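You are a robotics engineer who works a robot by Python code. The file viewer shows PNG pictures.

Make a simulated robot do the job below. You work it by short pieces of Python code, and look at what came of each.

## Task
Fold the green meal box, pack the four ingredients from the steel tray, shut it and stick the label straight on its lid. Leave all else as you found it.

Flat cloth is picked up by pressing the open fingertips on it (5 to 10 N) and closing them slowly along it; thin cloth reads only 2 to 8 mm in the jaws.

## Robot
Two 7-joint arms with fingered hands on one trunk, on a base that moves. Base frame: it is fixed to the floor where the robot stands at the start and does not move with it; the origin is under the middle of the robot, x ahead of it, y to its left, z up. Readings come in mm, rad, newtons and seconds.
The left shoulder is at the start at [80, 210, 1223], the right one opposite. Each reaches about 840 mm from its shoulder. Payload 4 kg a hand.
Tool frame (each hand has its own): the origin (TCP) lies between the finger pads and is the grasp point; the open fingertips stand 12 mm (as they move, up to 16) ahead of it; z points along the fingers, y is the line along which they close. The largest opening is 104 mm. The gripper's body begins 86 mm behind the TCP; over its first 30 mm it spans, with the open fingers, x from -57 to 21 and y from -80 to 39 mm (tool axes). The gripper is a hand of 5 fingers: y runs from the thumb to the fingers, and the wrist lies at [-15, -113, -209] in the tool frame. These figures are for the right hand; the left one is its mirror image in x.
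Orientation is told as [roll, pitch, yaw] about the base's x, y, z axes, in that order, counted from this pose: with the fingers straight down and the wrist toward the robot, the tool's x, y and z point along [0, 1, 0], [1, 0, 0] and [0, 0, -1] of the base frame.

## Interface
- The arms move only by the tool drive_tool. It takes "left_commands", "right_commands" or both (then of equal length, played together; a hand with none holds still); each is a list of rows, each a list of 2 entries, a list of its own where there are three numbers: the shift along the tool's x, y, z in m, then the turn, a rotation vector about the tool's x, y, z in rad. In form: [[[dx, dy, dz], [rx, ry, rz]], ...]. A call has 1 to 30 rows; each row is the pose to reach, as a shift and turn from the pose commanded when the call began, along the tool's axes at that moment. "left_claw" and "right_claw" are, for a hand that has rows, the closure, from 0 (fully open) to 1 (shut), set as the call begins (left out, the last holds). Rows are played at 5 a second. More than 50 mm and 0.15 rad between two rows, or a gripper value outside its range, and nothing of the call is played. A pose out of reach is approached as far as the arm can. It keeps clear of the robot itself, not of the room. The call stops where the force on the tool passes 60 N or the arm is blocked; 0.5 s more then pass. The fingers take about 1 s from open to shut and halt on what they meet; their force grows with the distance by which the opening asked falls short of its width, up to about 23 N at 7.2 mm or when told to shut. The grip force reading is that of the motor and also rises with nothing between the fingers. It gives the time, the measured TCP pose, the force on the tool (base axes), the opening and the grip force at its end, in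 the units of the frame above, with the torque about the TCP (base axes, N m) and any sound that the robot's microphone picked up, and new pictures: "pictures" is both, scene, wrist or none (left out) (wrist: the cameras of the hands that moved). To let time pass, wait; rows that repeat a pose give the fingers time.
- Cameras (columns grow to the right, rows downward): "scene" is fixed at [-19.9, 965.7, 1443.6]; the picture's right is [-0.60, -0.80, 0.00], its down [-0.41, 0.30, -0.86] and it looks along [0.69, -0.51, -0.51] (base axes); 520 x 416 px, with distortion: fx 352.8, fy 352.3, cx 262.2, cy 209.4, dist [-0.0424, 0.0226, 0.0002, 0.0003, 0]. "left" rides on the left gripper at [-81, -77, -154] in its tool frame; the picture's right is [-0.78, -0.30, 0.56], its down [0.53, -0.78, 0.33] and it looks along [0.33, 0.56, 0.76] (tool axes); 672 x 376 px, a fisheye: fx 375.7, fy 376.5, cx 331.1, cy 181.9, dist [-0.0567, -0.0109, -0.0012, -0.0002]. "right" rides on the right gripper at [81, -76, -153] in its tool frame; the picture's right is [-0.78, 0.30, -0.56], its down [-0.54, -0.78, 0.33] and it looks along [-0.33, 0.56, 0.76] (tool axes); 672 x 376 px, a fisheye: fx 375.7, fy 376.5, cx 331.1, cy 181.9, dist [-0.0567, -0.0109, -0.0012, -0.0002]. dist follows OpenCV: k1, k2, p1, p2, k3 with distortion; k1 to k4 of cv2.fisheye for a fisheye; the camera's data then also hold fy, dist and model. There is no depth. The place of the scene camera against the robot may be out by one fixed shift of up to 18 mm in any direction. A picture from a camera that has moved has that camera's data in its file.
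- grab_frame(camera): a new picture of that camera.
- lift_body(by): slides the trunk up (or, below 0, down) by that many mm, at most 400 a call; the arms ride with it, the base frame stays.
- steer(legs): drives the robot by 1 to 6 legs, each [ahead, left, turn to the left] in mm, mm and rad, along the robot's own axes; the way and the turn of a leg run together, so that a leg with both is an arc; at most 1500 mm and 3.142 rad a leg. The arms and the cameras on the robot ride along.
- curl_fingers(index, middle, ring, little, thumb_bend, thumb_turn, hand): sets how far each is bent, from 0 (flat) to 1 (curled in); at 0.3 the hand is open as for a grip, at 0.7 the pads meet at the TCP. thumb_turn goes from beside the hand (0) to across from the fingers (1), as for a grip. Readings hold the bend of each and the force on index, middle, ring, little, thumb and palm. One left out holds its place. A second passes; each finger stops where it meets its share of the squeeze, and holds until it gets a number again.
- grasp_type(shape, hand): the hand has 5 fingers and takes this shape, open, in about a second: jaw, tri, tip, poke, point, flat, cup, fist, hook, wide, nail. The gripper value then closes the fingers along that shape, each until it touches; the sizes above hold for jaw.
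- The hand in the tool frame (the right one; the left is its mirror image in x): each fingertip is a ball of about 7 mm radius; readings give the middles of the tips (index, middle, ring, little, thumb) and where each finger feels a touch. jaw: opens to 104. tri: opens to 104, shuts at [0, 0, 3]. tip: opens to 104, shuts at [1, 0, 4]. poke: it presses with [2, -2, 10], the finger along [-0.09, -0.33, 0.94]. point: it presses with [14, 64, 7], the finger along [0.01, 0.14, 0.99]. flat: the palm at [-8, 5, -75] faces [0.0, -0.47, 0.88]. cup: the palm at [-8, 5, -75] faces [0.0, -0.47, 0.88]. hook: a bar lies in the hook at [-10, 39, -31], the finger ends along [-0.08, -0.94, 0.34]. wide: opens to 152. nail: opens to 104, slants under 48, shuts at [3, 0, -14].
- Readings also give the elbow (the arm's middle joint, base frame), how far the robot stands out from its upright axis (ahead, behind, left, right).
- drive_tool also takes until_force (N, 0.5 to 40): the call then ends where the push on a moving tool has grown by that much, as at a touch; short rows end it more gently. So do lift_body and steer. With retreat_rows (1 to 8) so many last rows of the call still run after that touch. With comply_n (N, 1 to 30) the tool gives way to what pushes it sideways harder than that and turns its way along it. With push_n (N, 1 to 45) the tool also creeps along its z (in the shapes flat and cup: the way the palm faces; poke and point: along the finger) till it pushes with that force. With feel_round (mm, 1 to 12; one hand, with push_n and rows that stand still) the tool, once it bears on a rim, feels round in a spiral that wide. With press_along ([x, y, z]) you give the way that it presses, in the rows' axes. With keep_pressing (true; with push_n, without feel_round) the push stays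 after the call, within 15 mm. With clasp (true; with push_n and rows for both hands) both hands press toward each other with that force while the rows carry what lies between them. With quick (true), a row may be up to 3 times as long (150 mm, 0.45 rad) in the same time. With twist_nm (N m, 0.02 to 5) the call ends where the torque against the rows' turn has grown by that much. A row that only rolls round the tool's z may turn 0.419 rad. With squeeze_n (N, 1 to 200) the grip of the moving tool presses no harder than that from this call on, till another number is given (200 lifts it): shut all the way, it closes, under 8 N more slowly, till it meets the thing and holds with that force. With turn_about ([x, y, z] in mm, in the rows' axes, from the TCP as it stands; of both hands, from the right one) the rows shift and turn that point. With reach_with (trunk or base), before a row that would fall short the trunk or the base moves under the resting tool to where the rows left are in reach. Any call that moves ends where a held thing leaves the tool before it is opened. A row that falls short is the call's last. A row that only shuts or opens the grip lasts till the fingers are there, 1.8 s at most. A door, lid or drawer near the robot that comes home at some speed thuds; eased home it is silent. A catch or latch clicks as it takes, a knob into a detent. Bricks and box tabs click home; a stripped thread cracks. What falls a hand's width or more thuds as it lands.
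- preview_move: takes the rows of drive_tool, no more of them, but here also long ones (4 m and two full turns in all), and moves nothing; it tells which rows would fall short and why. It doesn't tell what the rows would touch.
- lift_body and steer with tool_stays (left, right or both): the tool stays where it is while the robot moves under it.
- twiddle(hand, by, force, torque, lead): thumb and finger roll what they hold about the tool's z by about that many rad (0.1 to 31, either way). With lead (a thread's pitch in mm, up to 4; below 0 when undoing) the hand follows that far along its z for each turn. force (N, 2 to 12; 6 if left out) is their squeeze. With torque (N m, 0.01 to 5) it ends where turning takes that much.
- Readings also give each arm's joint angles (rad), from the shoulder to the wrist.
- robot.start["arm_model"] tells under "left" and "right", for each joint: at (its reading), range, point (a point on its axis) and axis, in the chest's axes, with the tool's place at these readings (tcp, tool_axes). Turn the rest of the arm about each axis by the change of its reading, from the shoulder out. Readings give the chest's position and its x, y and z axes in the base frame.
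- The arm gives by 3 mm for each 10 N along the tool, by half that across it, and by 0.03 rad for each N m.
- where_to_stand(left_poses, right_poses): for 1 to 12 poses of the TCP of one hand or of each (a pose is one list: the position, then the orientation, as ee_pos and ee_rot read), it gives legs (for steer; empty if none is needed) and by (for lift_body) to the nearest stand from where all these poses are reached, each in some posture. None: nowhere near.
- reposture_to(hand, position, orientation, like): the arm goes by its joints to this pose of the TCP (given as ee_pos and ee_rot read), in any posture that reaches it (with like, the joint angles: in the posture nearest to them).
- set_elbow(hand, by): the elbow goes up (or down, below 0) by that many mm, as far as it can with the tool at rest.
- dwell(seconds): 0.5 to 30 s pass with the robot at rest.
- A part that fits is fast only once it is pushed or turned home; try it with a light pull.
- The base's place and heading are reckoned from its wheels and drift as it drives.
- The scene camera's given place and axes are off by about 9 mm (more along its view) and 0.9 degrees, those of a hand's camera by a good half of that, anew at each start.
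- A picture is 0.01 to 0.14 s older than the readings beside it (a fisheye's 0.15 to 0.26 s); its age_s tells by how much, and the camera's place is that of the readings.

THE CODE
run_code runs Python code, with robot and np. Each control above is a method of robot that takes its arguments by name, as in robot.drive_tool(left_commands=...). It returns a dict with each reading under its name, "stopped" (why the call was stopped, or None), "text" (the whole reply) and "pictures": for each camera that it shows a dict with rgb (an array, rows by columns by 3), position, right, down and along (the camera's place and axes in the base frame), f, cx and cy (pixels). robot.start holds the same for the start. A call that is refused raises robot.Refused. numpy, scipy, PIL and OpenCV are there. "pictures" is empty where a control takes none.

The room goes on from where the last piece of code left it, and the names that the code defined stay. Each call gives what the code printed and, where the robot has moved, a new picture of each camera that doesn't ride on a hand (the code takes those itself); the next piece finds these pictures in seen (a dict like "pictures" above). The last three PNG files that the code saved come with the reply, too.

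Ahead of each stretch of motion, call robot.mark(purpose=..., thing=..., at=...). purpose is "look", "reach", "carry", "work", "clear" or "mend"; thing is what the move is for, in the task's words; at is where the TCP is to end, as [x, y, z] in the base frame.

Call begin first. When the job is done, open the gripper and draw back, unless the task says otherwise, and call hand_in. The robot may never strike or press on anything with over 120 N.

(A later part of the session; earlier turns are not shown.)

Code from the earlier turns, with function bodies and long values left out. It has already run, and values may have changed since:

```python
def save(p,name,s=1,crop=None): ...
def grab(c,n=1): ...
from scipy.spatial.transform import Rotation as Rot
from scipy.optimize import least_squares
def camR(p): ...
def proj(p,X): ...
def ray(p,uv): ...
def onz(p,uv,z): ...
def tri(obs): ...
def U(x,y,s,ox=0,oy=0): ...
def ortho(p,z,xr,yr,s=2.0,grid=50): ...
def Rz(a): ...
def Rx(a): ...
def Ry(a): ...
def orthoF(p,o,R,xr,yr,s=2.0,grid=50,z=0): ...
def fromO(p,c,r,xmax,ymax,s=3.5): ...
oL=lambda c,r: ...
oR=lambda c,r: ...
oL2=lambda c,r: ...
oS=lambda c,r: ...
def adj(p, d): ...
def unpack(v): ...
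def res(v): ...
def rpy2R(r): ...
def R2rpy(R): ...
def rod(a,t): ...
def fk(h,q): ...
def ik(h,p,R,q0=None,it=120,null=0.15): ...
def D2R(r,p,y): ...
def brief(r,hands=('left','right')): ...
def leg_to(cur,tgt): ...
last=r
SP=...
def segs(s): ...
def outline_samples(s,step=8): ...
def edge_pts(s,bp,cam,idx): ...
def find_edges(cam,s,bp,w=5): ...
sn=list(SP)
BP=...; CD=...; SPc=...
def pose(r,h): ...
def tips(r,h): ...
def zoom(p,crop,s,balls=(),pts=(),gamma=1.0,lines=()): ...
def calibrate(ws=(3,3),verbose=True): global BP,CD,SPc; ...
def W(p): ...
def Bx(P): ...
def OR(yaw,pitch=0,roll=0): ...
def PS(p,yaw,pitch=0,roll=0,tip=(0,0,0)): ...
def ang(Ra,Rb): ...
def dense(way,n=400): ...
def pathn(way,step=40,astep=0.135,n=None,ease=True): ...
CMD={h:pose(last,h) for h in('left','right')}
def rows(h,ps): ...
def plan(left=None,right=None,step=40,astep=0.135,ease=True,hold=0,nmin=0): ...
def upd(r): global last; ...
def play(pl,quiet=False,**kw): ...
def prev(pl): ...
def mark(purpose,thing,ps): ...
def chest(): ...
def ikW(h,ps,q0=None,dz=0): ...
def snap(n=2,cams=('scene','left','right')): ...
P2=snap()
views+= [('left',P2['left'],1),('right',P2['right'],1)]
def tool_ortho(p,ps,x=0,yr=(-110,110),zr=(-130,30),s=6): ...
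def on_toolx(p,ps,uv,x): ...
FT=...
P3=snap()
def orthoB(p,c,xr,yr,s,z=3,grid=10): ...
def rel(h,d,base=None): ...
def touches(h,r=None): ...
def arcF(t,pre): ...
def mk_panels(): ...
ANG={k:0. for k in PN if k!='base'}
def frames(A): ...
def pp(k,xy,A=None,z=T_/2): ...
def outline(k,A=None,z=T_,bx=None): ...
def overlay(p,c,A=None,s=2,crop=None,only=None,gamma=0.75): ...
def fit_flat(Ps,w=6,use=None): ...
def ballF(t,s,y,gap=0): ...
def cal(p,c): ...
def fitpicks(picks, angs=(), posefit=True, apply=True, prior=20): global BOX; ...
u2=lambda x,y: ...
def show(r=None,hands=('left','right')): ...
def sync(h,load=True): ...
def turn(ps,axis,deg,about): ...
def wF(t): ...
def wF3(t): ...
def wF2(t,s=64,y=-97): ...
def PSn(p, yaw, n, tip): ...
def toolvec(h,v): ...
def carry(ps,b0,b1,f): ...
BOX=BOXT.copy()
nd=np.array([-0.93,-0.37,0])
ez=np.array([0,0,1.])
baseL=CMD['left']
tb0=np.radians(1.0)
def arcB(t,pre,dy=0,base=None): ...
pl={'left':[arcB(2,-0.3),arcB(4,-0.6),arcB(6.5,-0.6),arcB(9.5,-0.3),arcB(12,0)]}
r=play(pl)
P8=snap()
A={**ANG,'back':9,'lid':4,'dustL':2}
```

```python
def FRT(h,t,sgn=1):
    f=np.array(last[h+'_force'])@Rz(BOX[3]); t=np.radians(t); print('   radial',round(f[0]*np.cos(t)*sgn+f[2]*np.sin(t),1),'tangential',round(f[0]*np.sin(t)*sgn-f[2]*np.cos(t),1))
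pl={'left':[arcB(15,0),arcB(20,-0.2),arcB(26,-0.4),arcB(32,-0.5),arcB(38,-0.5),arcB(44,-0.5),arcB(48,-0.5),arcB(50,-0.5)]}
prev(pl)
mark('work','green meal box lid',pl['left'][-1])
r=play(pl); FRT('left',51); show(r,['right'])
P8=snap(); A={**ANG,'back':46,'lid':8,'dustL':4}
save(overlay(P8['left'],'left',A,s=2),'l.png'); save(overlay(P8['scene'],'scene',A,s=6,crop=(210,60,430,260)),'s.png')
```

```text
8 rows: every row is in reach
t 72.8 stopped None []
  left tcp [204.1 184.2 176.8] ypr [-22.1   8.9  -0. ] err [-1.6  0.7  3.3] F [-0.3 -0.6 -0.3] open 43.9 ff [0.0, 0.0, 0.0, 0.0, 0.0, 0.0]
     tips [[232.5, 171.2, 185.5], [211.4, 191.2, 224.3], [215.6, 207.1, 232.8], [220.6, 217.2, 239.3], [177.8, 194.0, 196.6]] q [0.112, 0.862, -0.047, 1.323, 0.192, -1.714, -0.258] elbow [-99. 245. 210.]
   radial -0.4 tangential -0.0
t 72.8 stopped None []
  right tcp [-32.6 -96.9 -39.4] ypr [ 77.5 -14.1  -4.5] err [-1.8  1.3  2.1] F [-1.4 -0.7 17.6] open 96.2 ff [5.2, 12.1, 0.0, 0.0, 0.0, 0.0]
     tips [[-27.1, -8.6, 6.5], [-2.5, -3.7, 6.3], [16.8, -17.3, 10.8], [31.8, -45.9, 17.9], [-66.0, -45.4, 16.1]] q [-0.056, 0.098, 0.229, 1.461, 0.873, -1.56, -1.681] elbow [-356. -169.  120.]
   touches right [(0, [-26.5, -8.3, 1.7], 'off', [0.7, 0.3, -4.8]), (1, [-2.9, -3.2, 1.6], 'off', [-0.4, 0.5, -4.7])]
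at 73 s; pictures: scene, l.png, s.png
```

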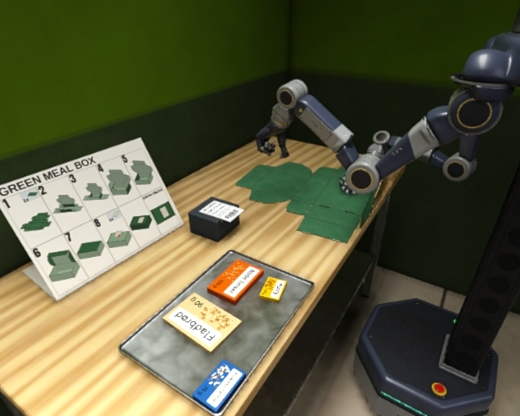

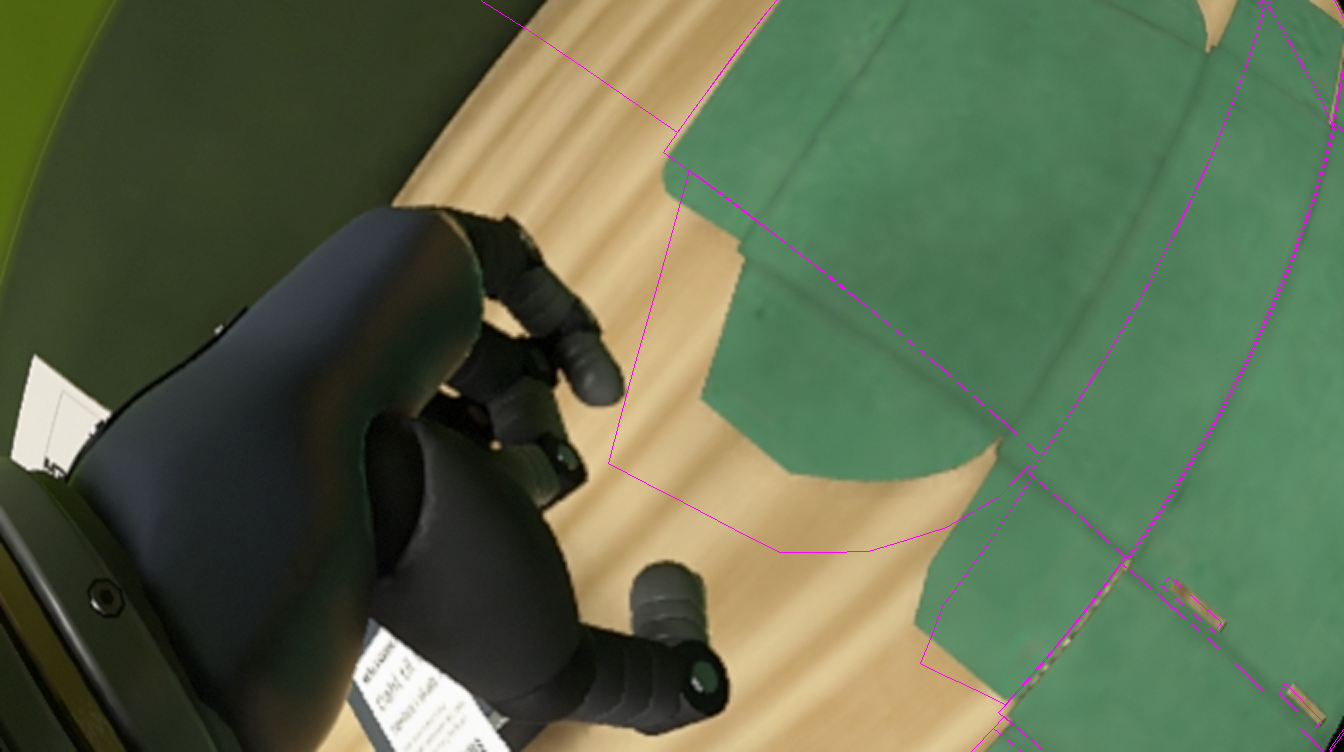

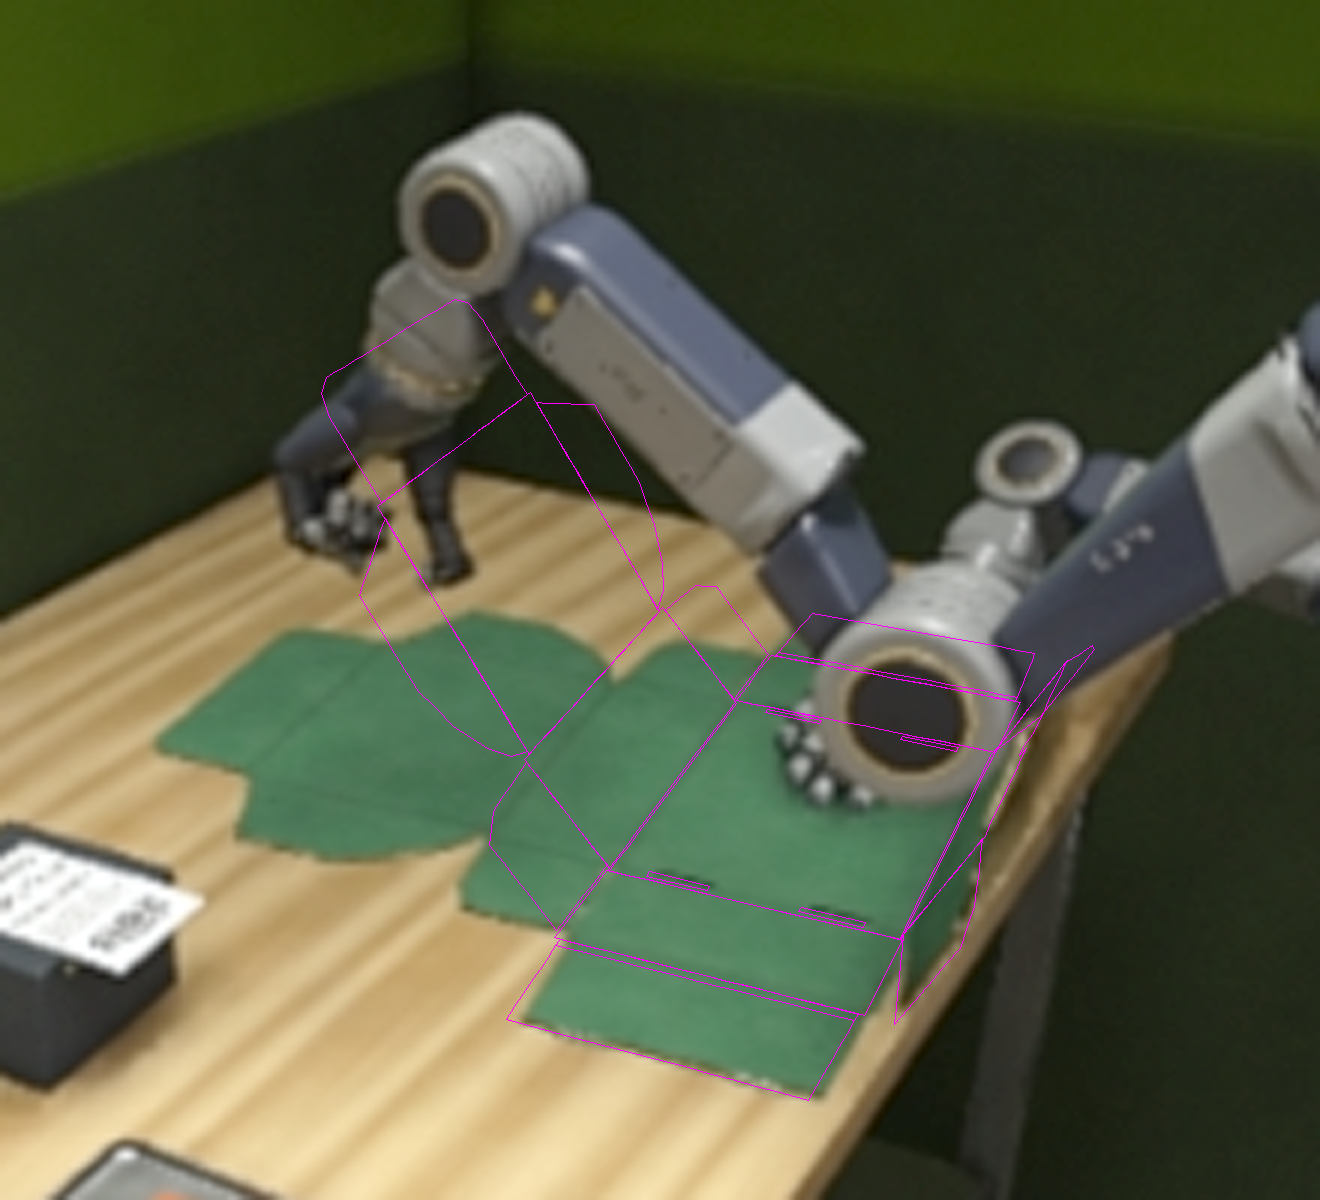

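```python
P9=snap(cams=('left','scene'))
for c in('left','scene'): bp=fit_flat({c:P9[c]},w=6,use=range(4,16))
bp=fit_flat({'left':P9['left']},w=6,use=range(4,16)); BOX[[0,1,3]]=bp[[0,1,3]]
THL=np.array(last['left_fingertips'][4]); print(THL)
sync('left',False)
pl=plan(left=[PS((125,216,70),-46,-6,tip=THL),PS((114,217,18),-50,-9,tip=THL)],step=40)
prev(pl)
mark('reach','green meal box back ear',pl['left'][-1])
r=play(pl)
P9=snap(cams=('left',)); save(overlay(P9['left'],'left'),'l.png')
```

```text
{'left': 46} rms 0.95 shift [-2.49 -1.56  3.  ] turn 0.73
{'scene': 106} rms 0.35 shift [-0.42 -5.73  3.  ] turn 1.02
{'left': 46} rms 0.95 shift [-2.49 -1.56  3.  ] turn 0.73
[ -0.8 -30.8 -15.2]
6 rows: every row is in reach
t 74.8 stopped None []
  left tcp [134.1 191.6   5.8] ypr [-49.7  -9.2   0.1] err [-1.6 -0.8 -2. ] F [0.5 0.5 0.1] open 43.9 ff [0.0, 0.0, 0.1, 0.1, 0.0, 0.0]
     tips [[150.5, 170.0, 23.7], [134.1, 205.7, 52.3], [143.5, 219.8, 59.7], [151.3, 228.0, 66.2], [112.3, 216.0, 15.9]] q [0.269, 0.305, 0.04, 1.417, 0.684, -1.309, -1.08] elbow [-235.  259.  127.]
at 75 s; pictures: scene, l.png
```

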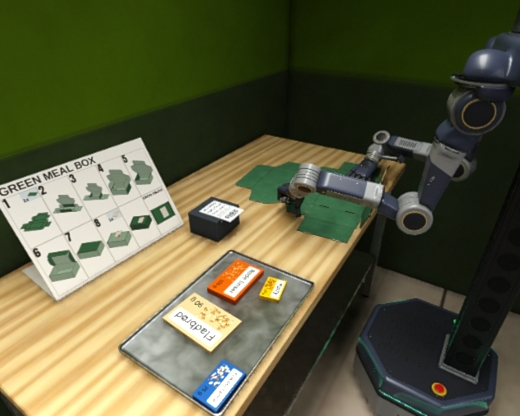

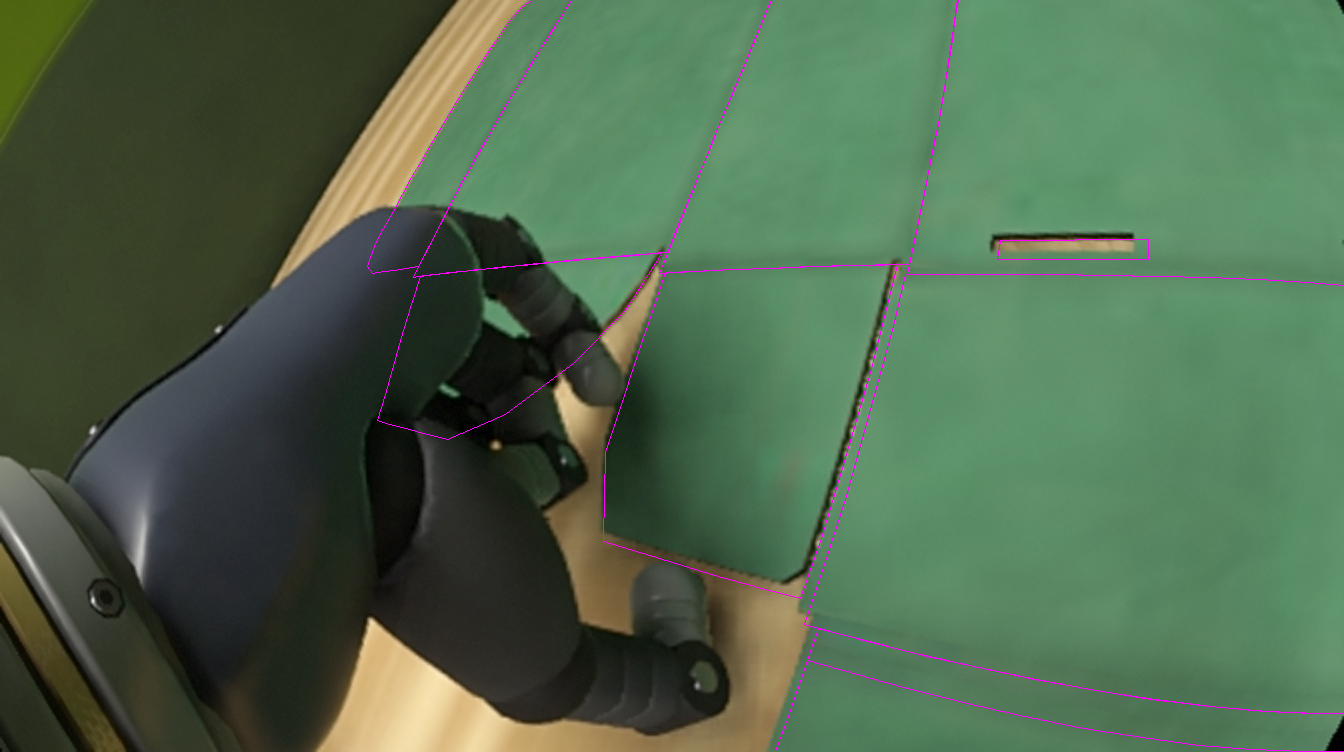

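```python
PK=[] # (camera, picture, group, flat xy, pixel)
P9c=P9['left']
for xy,uv in [((151.6,206.5),(604,533)),((163.1,182.7),(605,452)),((170,117.5),(663,248)),((89,125),(896,262)),((64.3,118.7),(991,235)),((27.2,118.7),(1134,233)),((64.3,124),(993,252)),((27.2,124),(1134,252)),((87.5,211.5),(799,610))]: PK.append(('left',P9c,2,xy,u2(*uv)))
for xy,uv in [((-27.2,118.7),(803,704)),((-64.3,118.7),(950,665)),((-64.3,124),(953,685)),((-27.2,124),(809,723)),((-169.4,10.5),(1160,88)),((45.7,-121.3),(511,129)),((-89,125),(1065,655)),((89,-125),(444,175))]: PK.append(('left',P3['left'],1,xy,u2(*uv)))
for xy,uv in [((-27.2,118.7),(925,674)),((-64.3,118.7),(1058,631)),((-64.3,124),(1061,648)),((-27.2,124),(930,692)),((-169.4,10.5),(1217,121)),((45.7,-121.3),(588,133)),((-45.7,-121.3),(765,23)),((-89,125),(1156,617)),((89,-125),(516,176))]: PK.append(('left',P2['left'],1,xy,u2(*uv)))
views2=views+[('left',P9c,2)]
BPs=[BP[0],BP[1],np.r_[BOX[:2],803.2,BOX[3]]]
E=[find_edges(adj(p,CD[c]),SPc,BPs[g],3 if g<2 else 6) for c,p,g in views2]
pics=[]
for p in [v[1] for v in views2]+[k[1] for k in PK]:
    if p['model']=='fisheye' and not any(p is q for q in pics): pics.append(p)
pid=lambda p: [i for i,q in enumerate(pics) if q is p]
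def unp(v):
    s=dict(zip(sn,v[:len(sn)])); k=len(sn); bb=[np.array([v[k+3*g],v[k+1+3*g],803.2,v[k+2+3*g]]) for g in range(3)]; k+=9
    cc={c:v[k+6*i:k+6+6*i] for i,c in enumerate(['left','right','scene'])}; k+=18
    return s,bb,cc,v[k:].reshape(-1,6)
def rs(v):
    s,bb,cc,pv=unp(v); r=[]
    def cm(p,c):
        i=pid(p); q=adj(p,cc[c])
        if i:
            d=pv[i[0]]; Rj=Rot.from_rotvec(d[3:]).as_matrix(); q['position']=q['position']+d[:3]
            for kx in('right','down','along'): q[kx]=Rj@q[kx]
        return q
    for (c,p,g),e in zip(views2,E):
        uv,_=edge_pts(s,bb[g],cm(p,c),[x[0] for x in e]); r+=list(((uv-np.array([x[1] for x in e]))*np.array([x[2] for x in e])).sum(1)/0.7)
    for c,p,g,xy,uv in PK: r+=list((proj(cm(p,c),bb[g][:3]+Rz(bb[g][3])@[xy[0],xy[1],0])-uv)/0.8)
    for c,p,X,uv,sg in FT: r+=list((proj(adj(p,cc[c]),X)-uv)/(sg*1.5))
    for c in cc: r+=list(cc[c][:3]/(12 if c=='scene' else 5))+list(cc[c][3:]/np.radians(0.55 if c=='scene' else 0.35))
    r+=[(s[k]-SP[k])/(6 if k!='t' else 0.3) for k in sn]; d=bb[1]-bb[0]; r+=[d[0]/4,d[1]/4,d[3]/0.006]
    r+=list((pv/[0.8,0.8,0.8,0.002,0.002,0.002]).ravel())
    return np.array(r)
v=np.r_[[SPc[k] for k in sn],np.concatenate([x[[0,1,3]] for x in BPs]),CD['left'],CD['right'],CD['scene'],np.zeros(6*len(pics))]
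sol=least_squares(rs,v,x_scale='jac',loss='soft_l1',f_scale=1.5); s2,bb2,cc2,pv2=unp(sol.x)
print(np.sqrt(np.mean(sol.fun**2)),{k:round(float(x),1) for k,x in s2.items()})
for c in cc2: print(c,cc2[c][:3],np.degrees(cc2[c][3:]),'was',CD[c][:3],np.degrees(CD[c][3:]))
print(np.c_[pv2[:,:3],np.degrees(pv2[:,3:])]); print([(b_-a)[:2] for a,b_ in zip(BPs,bb2)],[np.degrees((b_-a)[3]) for a,b_ in zip(BPs,bb2)])
CD=cc2; SPc=s2; BP=bb2[:2]; SOFF=np.r_[BP[1][:2]-BP[0][:2],0]; BOX[[0,1,3]]=bb2[2][[0,1,3]]
save(overlay(P9c,'left'),'l.png'); show(hands=['left'])
```

```text
0.5865975944277572 {'xf': 169.6, 'yr': 117.6, 'xe2': 163.3, 'ye2': 182.7, 'xe1': 152.1, 'ye': 207.1, 'xc': 90.7, 'xo': 87.0, 'yo': 211.7, 'xi': 82.6, 'yi': 299.0, 'xs1': 27.2, 'xs2': 64.8, 'ys1': 118.5, 'ys2': 124.0, 'xk': 168.0, 'xd': 307.2, 'xd0': 250.1, 'yd': 190.9, 'xd1': 331.8, 'yl': 117.5, 'yt': 112.3, 'xt': 341.0, 'xt1': 416.7, 't': 2.5}
left [1.46 2.67 3.68] [-0.19 -0.12  0.38] was [1.45 4.05 5.04] [ 0.09 -0.1   0.46]
right [ -0.95  -2.62 -14.49] [-0.26 -0.25 -0.33] was [ -0.75  -2.32 -13.68] [-0.16 -0.3  -0.27]
scene [ 8.89 12.82  0.3 ] [-0.57  0.8   0.77] was [ 8.85 12.1   1.81] [-0.58  0.8   0.91]
[[-0.55  0.04 -0.05 -0.04 -0.04 -0.04]
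 [ 0.14 -0.2   0.5  -0.05 -0.03 -0.01]
 [ 0.36  0.27 -0.45  0.07  0.   -0.05]
 [ 0.23 -0.12  0.05 -0.02  0.04  0.02]
 [ 0.77 -0.96 -0.44  0.06  0.01 -0.04]
 [-0.48  1.07  0.14  0.01  0.02  0.09]
 [ 0.   -0.    0.39 -0.02 -0.07  0.  ]
 [-0.78 -0.12  1.48  0.01  0.01  0.1 ]]
[array([ 0.11, -0.41]), array([-0.62, -0.04]), array([ 5.29, -1.53])] [np.float64(0.1442546434385073), np.float64(0.020689402006002736), np.float64(0.5934681202819174)]
t 74.8 stopped None []
  left tcp [132.1 193.9   5.8] ypr [-50.3  -9.2   0.1] err [-1.6 -0.8 -2. ] F [0.5 0.5 0.1] open 43.9 ff [0.0, 0.0, 0.1, 0.1, 0.0, 0.0]
     tips [[148.2, 172.2, 23.7], [132.1, 208.1, 52.3], [141.7, 222.0, 59.7], [149.6, 230.2, 66.2], [110.5, 218.6, 15.9]] q [0.269, 0.305, 0.04, 1.417, 0.684, -1.309, -1.08] elbow [-237.  265.  127.]
at 75 s; pictures: l.png
```

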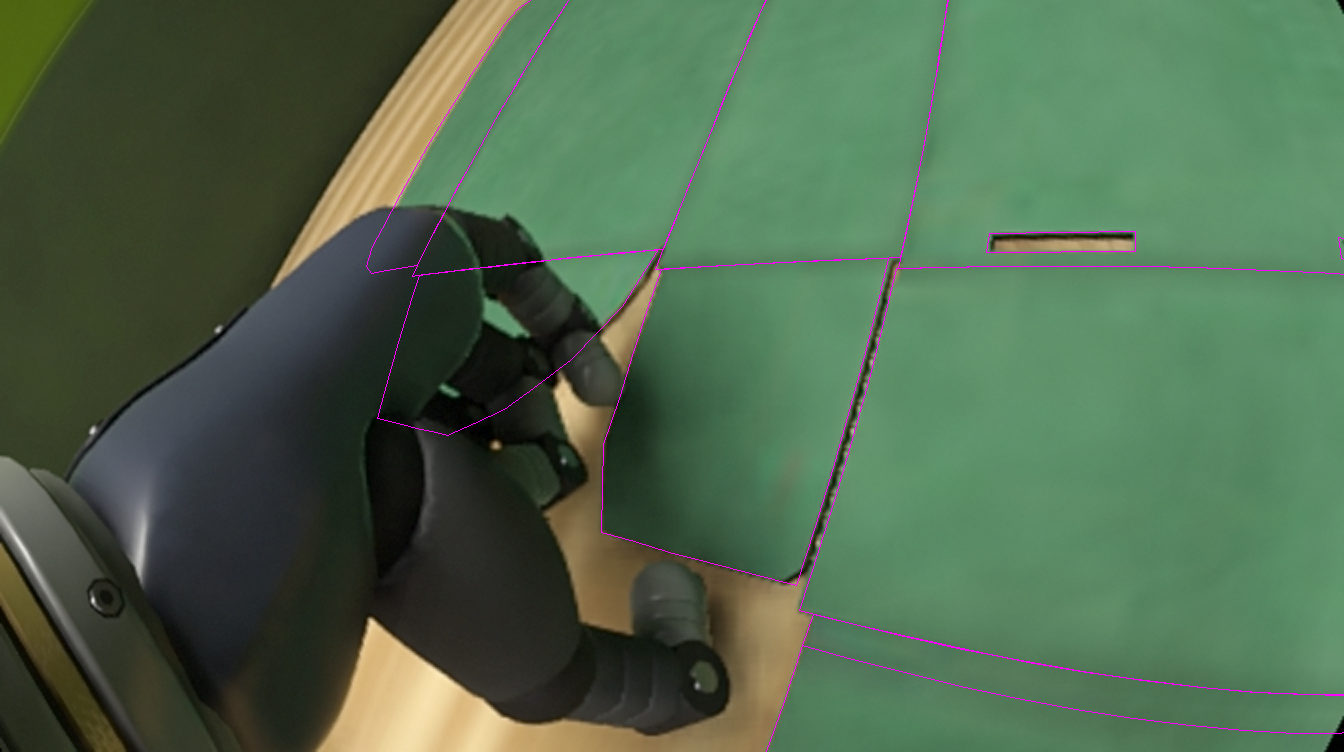

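```python
sync('left',False)
pl={'left':[rel('left',(1,-1,-4)),rel('left',(1.5,-1.5,-8)),rel('left',(1.5,-1.5,-10))]}
mark('reach','green meal box back ear',pl['left'][-1])
r=play(pl)
```

```text
t 75.9 stopped None []
  left tcp [132.4 192.2  -2.5] ypr [-50.3  -9.1   0.2] err [-1.1 -0.2  1.7] F [1.  0.5 3.7] open 43.9 ff [0.1, 0.0, 0.1, 0.0, 3.6, 0.1]
     tips [[148.6, 170.5, 15.4], [132.5, 206.2, 44.0], [142.0, 220.2, 51.4], [149.9, 228.3, 58.0], [110.8, 216.9, 7.6]] q [0.265, 0.304, 0.038, 1.389, 0.686, -1.283, -1.094] elbow [-238.  265.  130.]
   touches left [(4, [113.3, 220.3, -0.8], 'off', [2.5, 3.5, -8.5])]
at 76 s; pictures: scene
```

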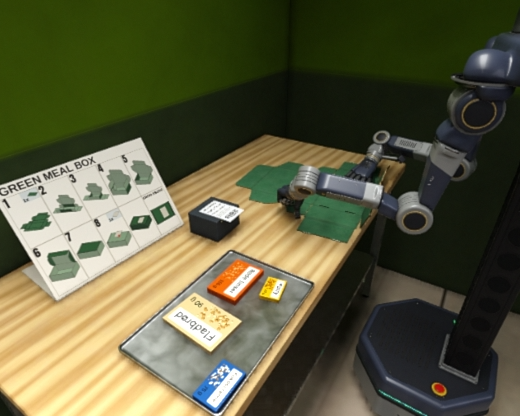

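```python
b0=Bx(CMD['left'][0]+CMD['left'][1]@THL); print(b0)
def pL(d,f=1): return PS(b0+np.array(d),-50.3-4*f,-9.1+2*f,10*f,tip=THL)
pl={'left':[pL((-0.3,-1,0.4),0.5),pL((-0.8,-3,0.3)),pL((-1.5,-5.5,0.3)),pL((-2.2,-8,0.6)),pL((-2.5,-8.8,3)),pL((-2.6,-9.2,7))]}
mark('work','green meal box back ear',pl['left'][-1])
r=play(pl); show(r,['right'])
P9=snap(cams=('left',)); save(overlay(P9['left'],'left',s=3,crop=(200,50,600,376)),'l.png')
```

```text
[111.96 217.13   5.9 ]
t 77.6 stopped None []
  left tcp [133.1 186.3  -0.9] ypr [-54.4  -6.8  10. ] err [ 2.   2.7 -2.9] F [ 1.7  8.3 -0.5] open 43.7 ff [0.0, 0.0, 0.0, 0.0, 8.2, 0.0]
     tips [[146.3, 161.6, 15.4], [128.5, 194.1, 46.8], [137.7, 206.4, 57.1], [145.1, 213.2, 65.4], [112.6, 210.4, 8.7]] q [0.227, 0.244, -0.005, 1.489, 0.586, -1.204, -1.134] elbow [-257.  264.  124.]
   touches left [(4, [111.6, 203.5, 1.0], 'off', [-1.0, -6.9, -7.7])]
t 77.6 stopped None []
  right tcp [-35.8 -91.6 -39.5] ypr [ 76.2 -14.2  -4.6] err [-1.2  0.6  2. ] F [-1.9 -1.5 18.4] open 95.9 ff [4.5, 14.1, 0.1, 0.0, 0.1, 0.0]
     tips [[-27.2, -2.9, 6.4], [-2.7, -0.0, 5.4], [15.3, -13.2, 10.9], [29.7, -42.2, 17.9], [-68.1, -39.4, 16.1]] q [-0.054, 0.099, 0.23, 1.457, 0.874, -1.56, -1.682] elbow [-361. -152.  121.]
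   touches right [(0, [-27.6, -3.1, 1.7], 'off', [-0.4, -0.2, -4.6]), (1, [-5.0, 0.5, 1.0], 'off', [-2.3, 0.6, -4.4])]
at 78 s; pictures: scene, l.png
```

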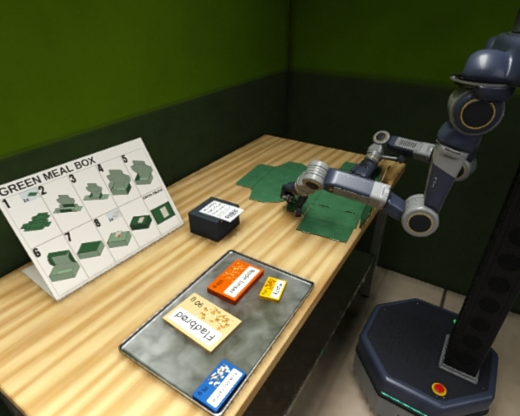

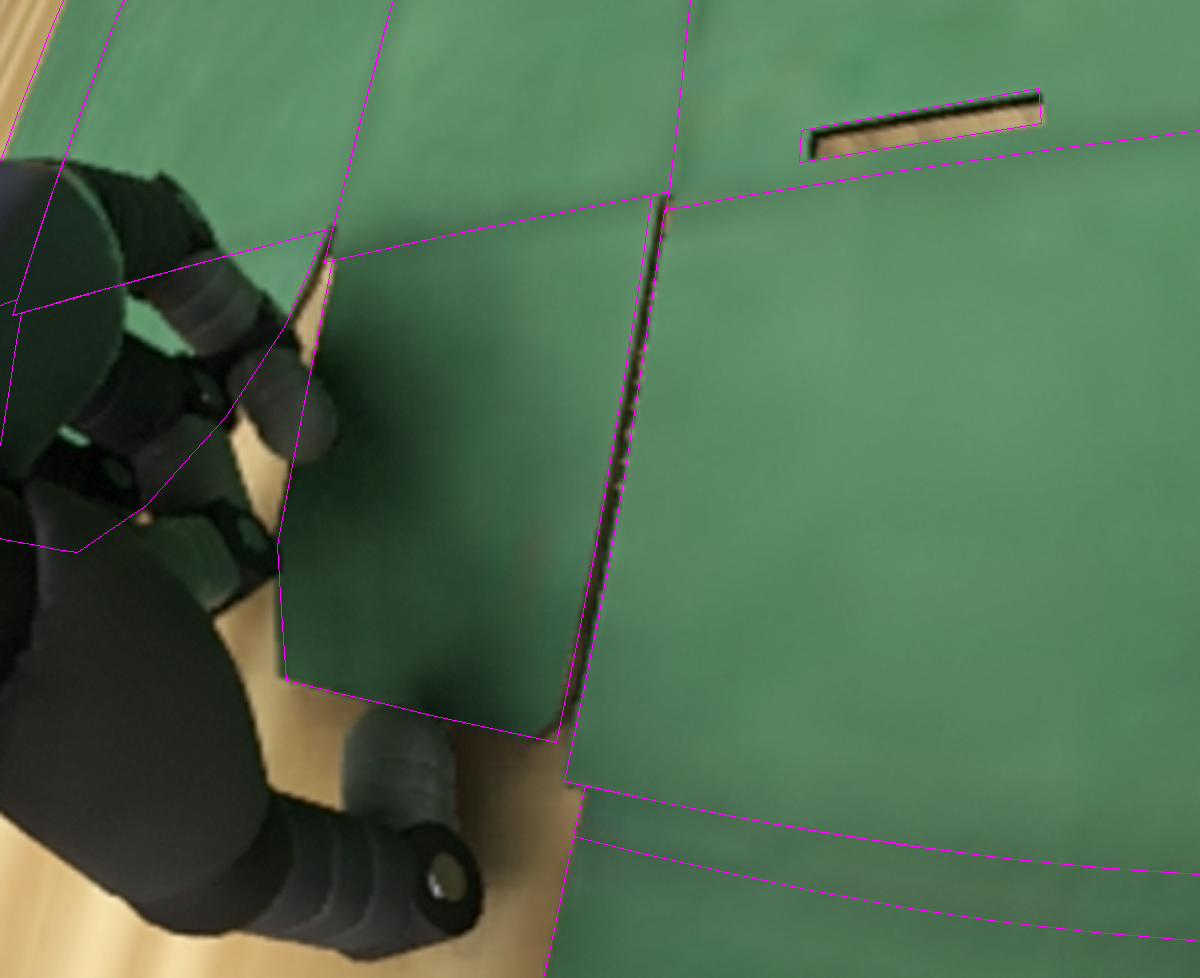

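```python
baseL=CMD['left']; te0=np.radians(4)
def arcE(t,pre,dx=0):
    t=np.radians(t); return rel('left',(dx,(81.5-pre)*np.cos(t)-81.5*np.cos(te0),(81.5-pre)*np.sin(t)-81.5*np.sin(te0)),baseL)
pl={'left':[arcE(7,-0.3),arcE(12,-0.6),arcE(18,-0.8),arcE(24,-0.8,0.3),arcE(30,-0.8,0.6),arcE(35,-0.8,1)]}
mark('work','green meal box back ear',pl['left'][-1])
r=play(pl)
P9=snap(cams=('left',)); save(overlay(P9['left'],'left',{**ANG,'ebL':33}),'l.png')
```

```text
t 79.2 stopped None []
  left tcp [135.4 171.6  44.6] ypr [-54.4  -6.8  10. ] err [3.4 1.9 1.1] F [0.9 4.2 1.9] open 43.8 ff [0.0, 0.0, 0.0, 0.0, 5.0, 0.0]
     tips [[148.6, 146.9, 60.9], [130.8, 179.4, 92.3], [140.1, 191.7, 102.6], [147.5, 198.5, 110.9], [113.5, 194.8, 55.6]] q [0.199, 0.29, -0.024, 1.588, 0.545, -1.302, -1.012] elbow [-243.  266.  129.]
   touches left [(4, [112.5, 187.5, 49.5], 'off', [-0.9, -7.3, -6.2])]
at 79 s; pictures: scene, l.png
```

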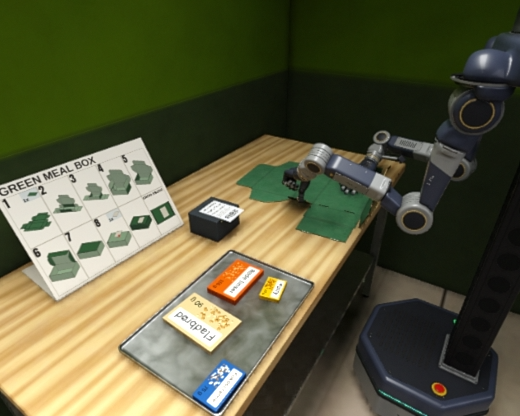

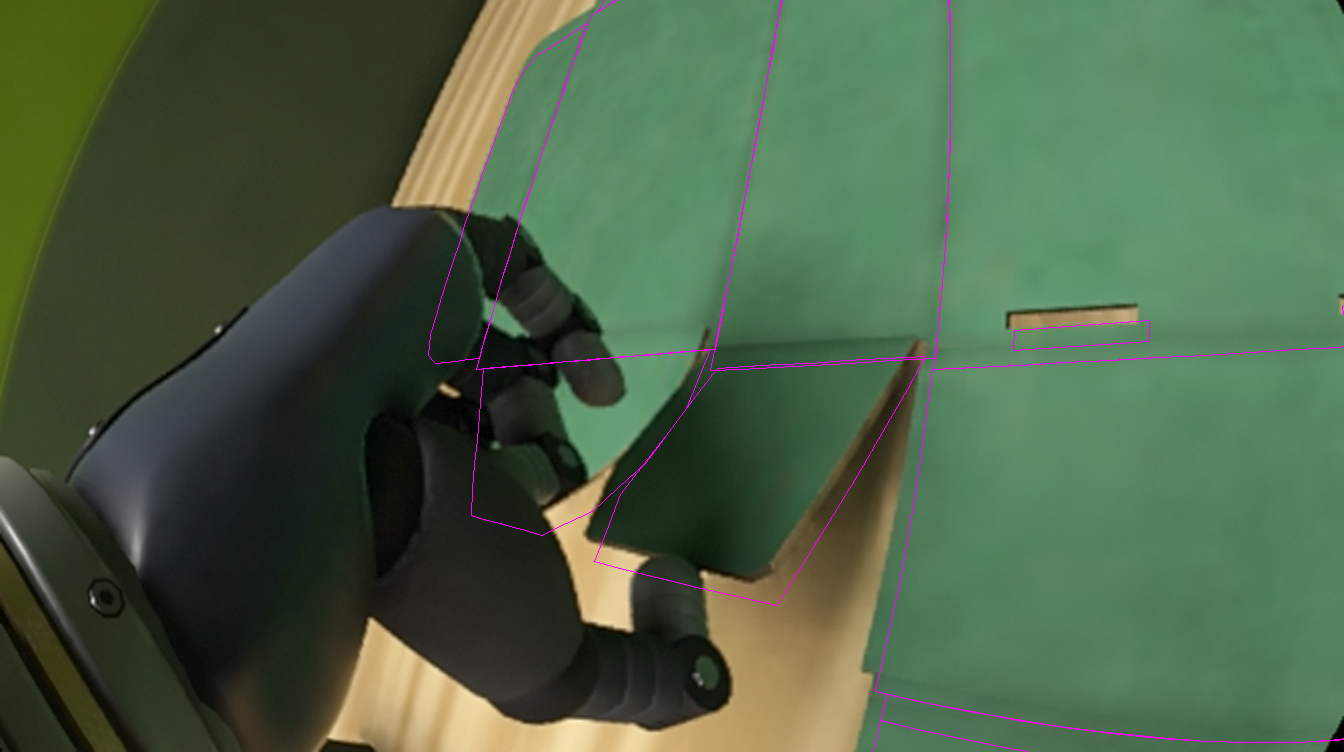

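```python
pl={'left':[arcE(t,p_,1) for t,p_ in[(40,-0.6),(49,-0.2),(58,0.2),(67,0.5),(76,0.8),(85,1),(94,1.2),(101,1.3),(106,1.3)]]}
mark('work','green meal box back ear',pl['left'][-1])
r=play(pl)
P9=snap(cams=('left',)); save(overlay(P9['left'],'left',{**ANG,'ebL':104}),'l.png')
```

```text
t 81.4 stopped None []
  left tcp [132.1  78.4  76.1] ypr [-54.2  -6.8   9.9] err [ 0.1 -1.8  2.7] F [-1.7 -1.2  3.9] open 44.3 ff [0.0, 0.0, 0.1, 0.0, 3.4, 0.0]
     tips [[145.4, 53.8, 92.5], [127.6, 86.3, 123.8], [136.8, 98.6, 134.0], [144.2, 105.4, 142.4], [110.2, 101.6, 87.1]] q [0.014, 0.36, -0.126, 1.614, 0.396, -1.267, -0.707] elbow [-222.  247.  135.]
   touches left [(4, [108.5, 97.2, 80.2], 'off', [-1.6, -4.4, -6.9])]
at 81 s; pictures: scene, l.png
```

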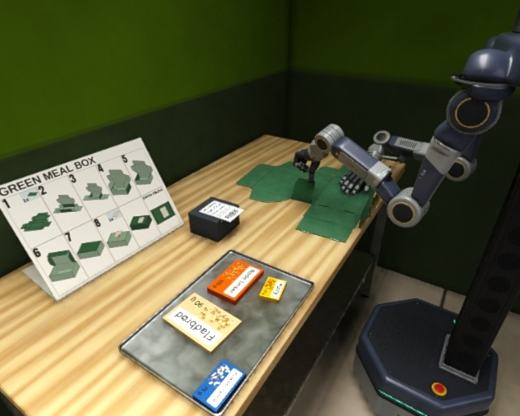

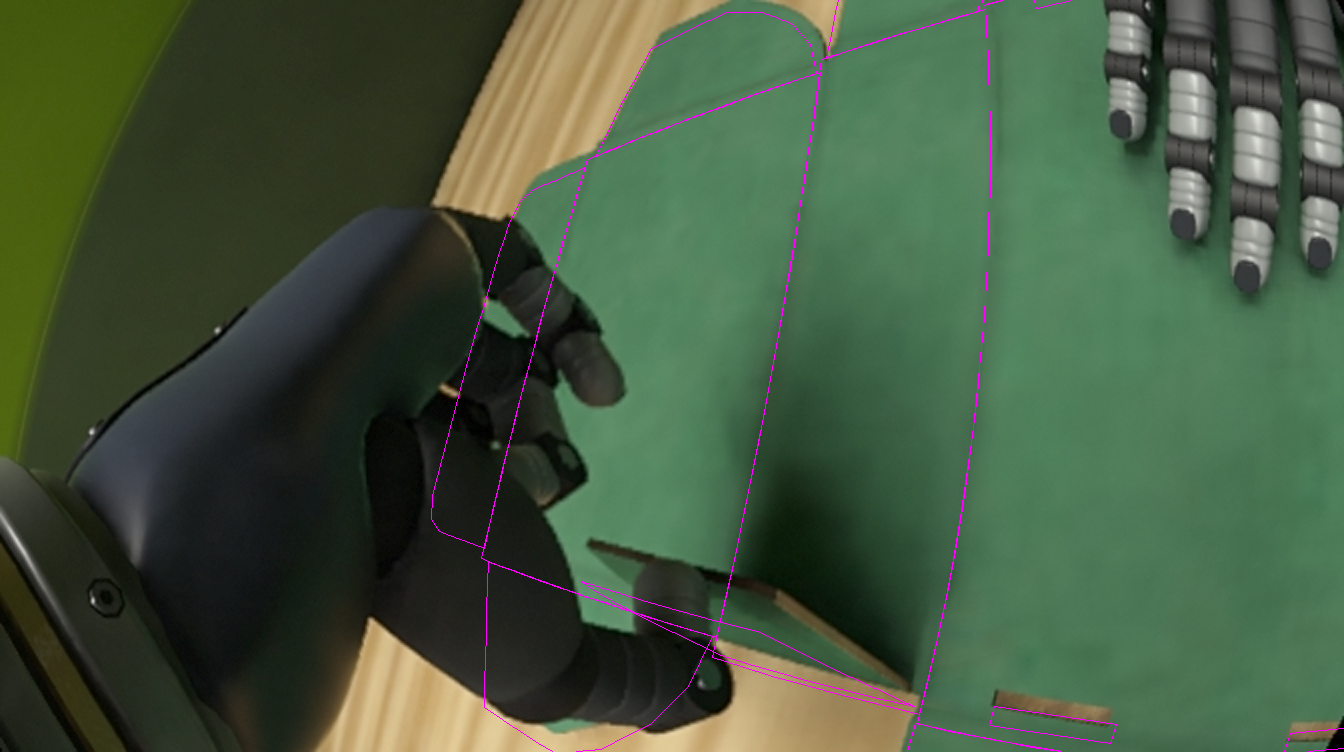

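```python
ANG['ebL']=65
pl=plan(left=[rel('left',(0,8,18)),PS((70,200,105),-54,-7,10,tip=THL),PS((0,300,50),-54,-7,10,tip=THL),PS((-8,306,18),-54,-7,10,tip=THL)],step=40)
prev(pl)
mark('reach','green meal box side wall',pl['left'][-1])
r=play(pl)
P9=snap(); fit_flat({'left':P9['left']},w=7,use=range(4,9)); fit_flat({'scene':P9['scene']},w=5,use=[4,5,6,7,8,12,13,14,15])
save(overlay(P9['left'],'left'),'l.png'); save(overlay(P9['scene'],'scene',s=6,crop=(210,80,430,260)),'s.png')
```

```text
9 rows: every row is in reach
t 83.7 stopped None []
  left tcp [ 14.9 281.8   9.6] ypr [-54.2  -6.9   9.7] err [1.1 0.  2.6] F [-0.4  0.1  0.9] open 44.0 ff [0.0, 0.0, 0.0, 0.0, 0.0, 0.0]
     tips [[28.2, 257.2, 26.0], [10.4, 289.8, 57.3], [19.6, 302.2, 67.5], [27.0, 309.1, 75.8], [-7.1, 305.0, 20.6]] q [0.456, -0.044, 0.18, 1.813, 0.742, -1.485, -1.436] elbow [-339.  247.  124.]
{'left': 11} rms 0.17 shift [-11.56  -3.24   3.  ] turn -3.49
{'scene': 87} rms 0.25 shift [-2.42 -2.74  3.  ] turn -1.2
at 84 s; pictures: scene, l.png, s.png
```

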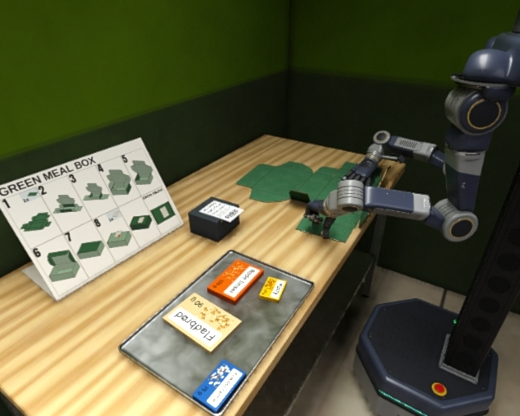

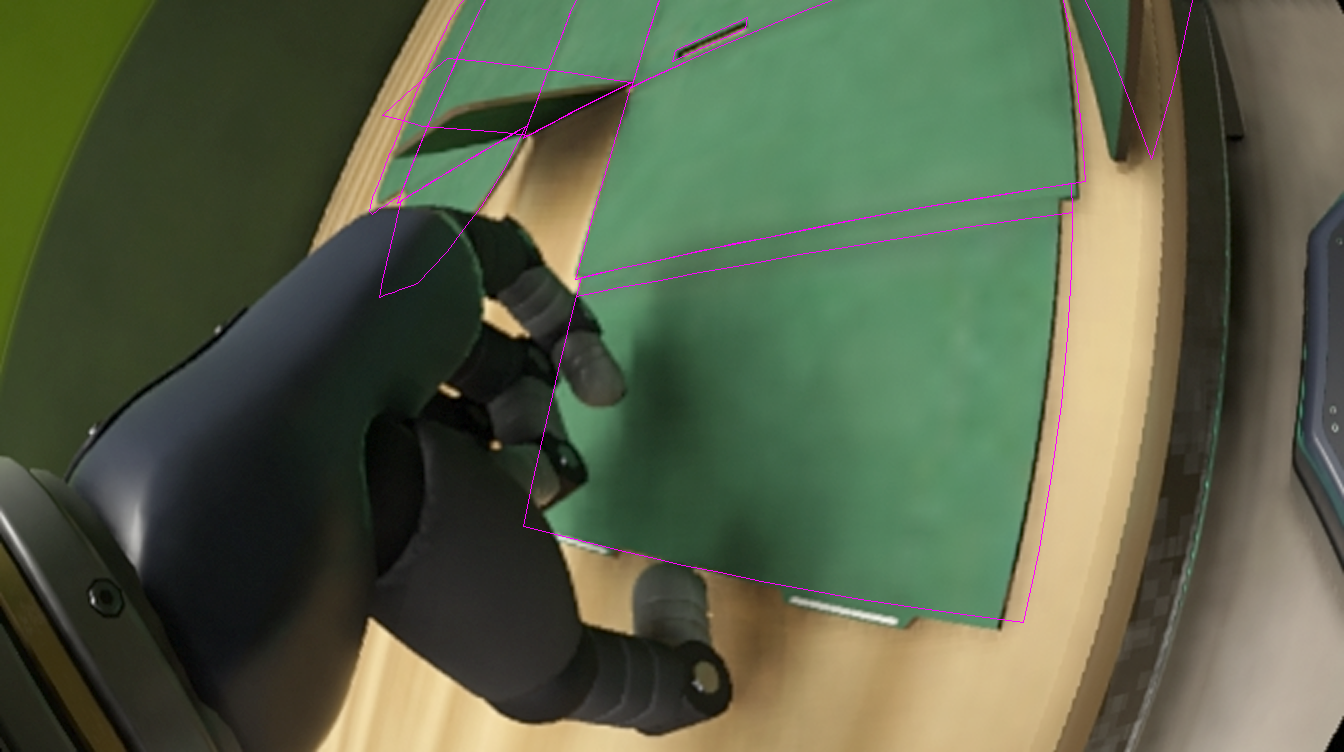

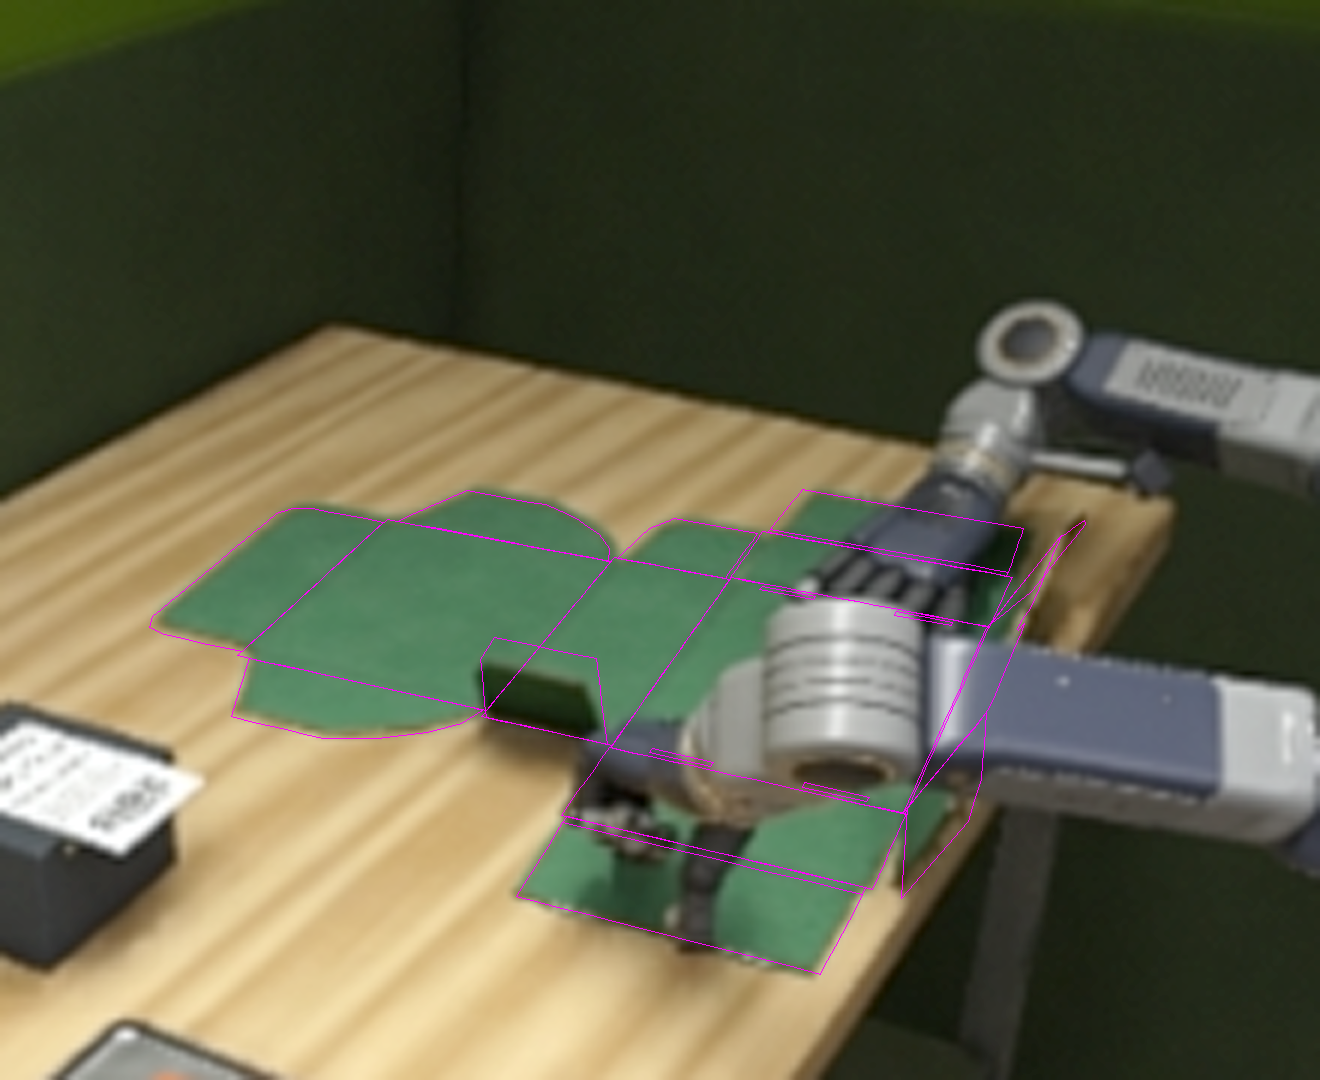

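```python
show()
P10=snap(3)
save(overlay(P10['scene'],'scene',s=4,crop=(230,130,480,330)),'a.png')
save(overlay(P10['left'],'left',s=2),'b.png')
save(overlay(P10['right'],'right',s=2),'c.png')
```

```text
t 83.7 stopped None []
  left tcp [ 14.9 281.8   9.6] ypr [-54.2  -6.9   9.7] err [1.1 0.  2.6] F [-0.4  0.1  0.9] open 44.0 ff [0.0, 0.0, 0.0, 0.0, 0.0, 0.0]
     tips [[28.2, 257.2, 26.0], [10.4, 289.8, 57.3], [19.6, 302.2, 67.5], [27.0, 309.1, 75.8], [-7.1, 305.0, 20.6]] q [0.456, -0.044, 0.18, 1.813, 0.742, -1.485, -1.436] elbow [-339.  247.  124.]
  right tcp [-35.1 -92.1 -37.6] ypr [ 75.9 -14.2  -4.6] err [-0.5  0.1  3.9] F [-1.4 -2.  19.1] open 96.2 ff [3.7, 14.2, 0.0, 0.1, 0.1, 0.1]
     tips [[-27.1, -3.8, 9.3], [-2.0, 0.4, 7.5], [16.5, -13.9, 12.7], [30.6, -42.9, 19.8], [-67.1, -39.6, 17.9]] q [-0.054, 0.099, 0.23, 1.459, 0.874, -1.557, -1.681] elbow [-361. -152.  121.]
   touches right [(0, [-27.0, -5.5, 4.0], 'off', [0.1, -1.7, -5.3]), (1, [-2.2, 0.4, 3.5], 'off', [-0.2, 0.0, -4.0])]
at 84 s; pictures: a.png, b.png, c.png
```

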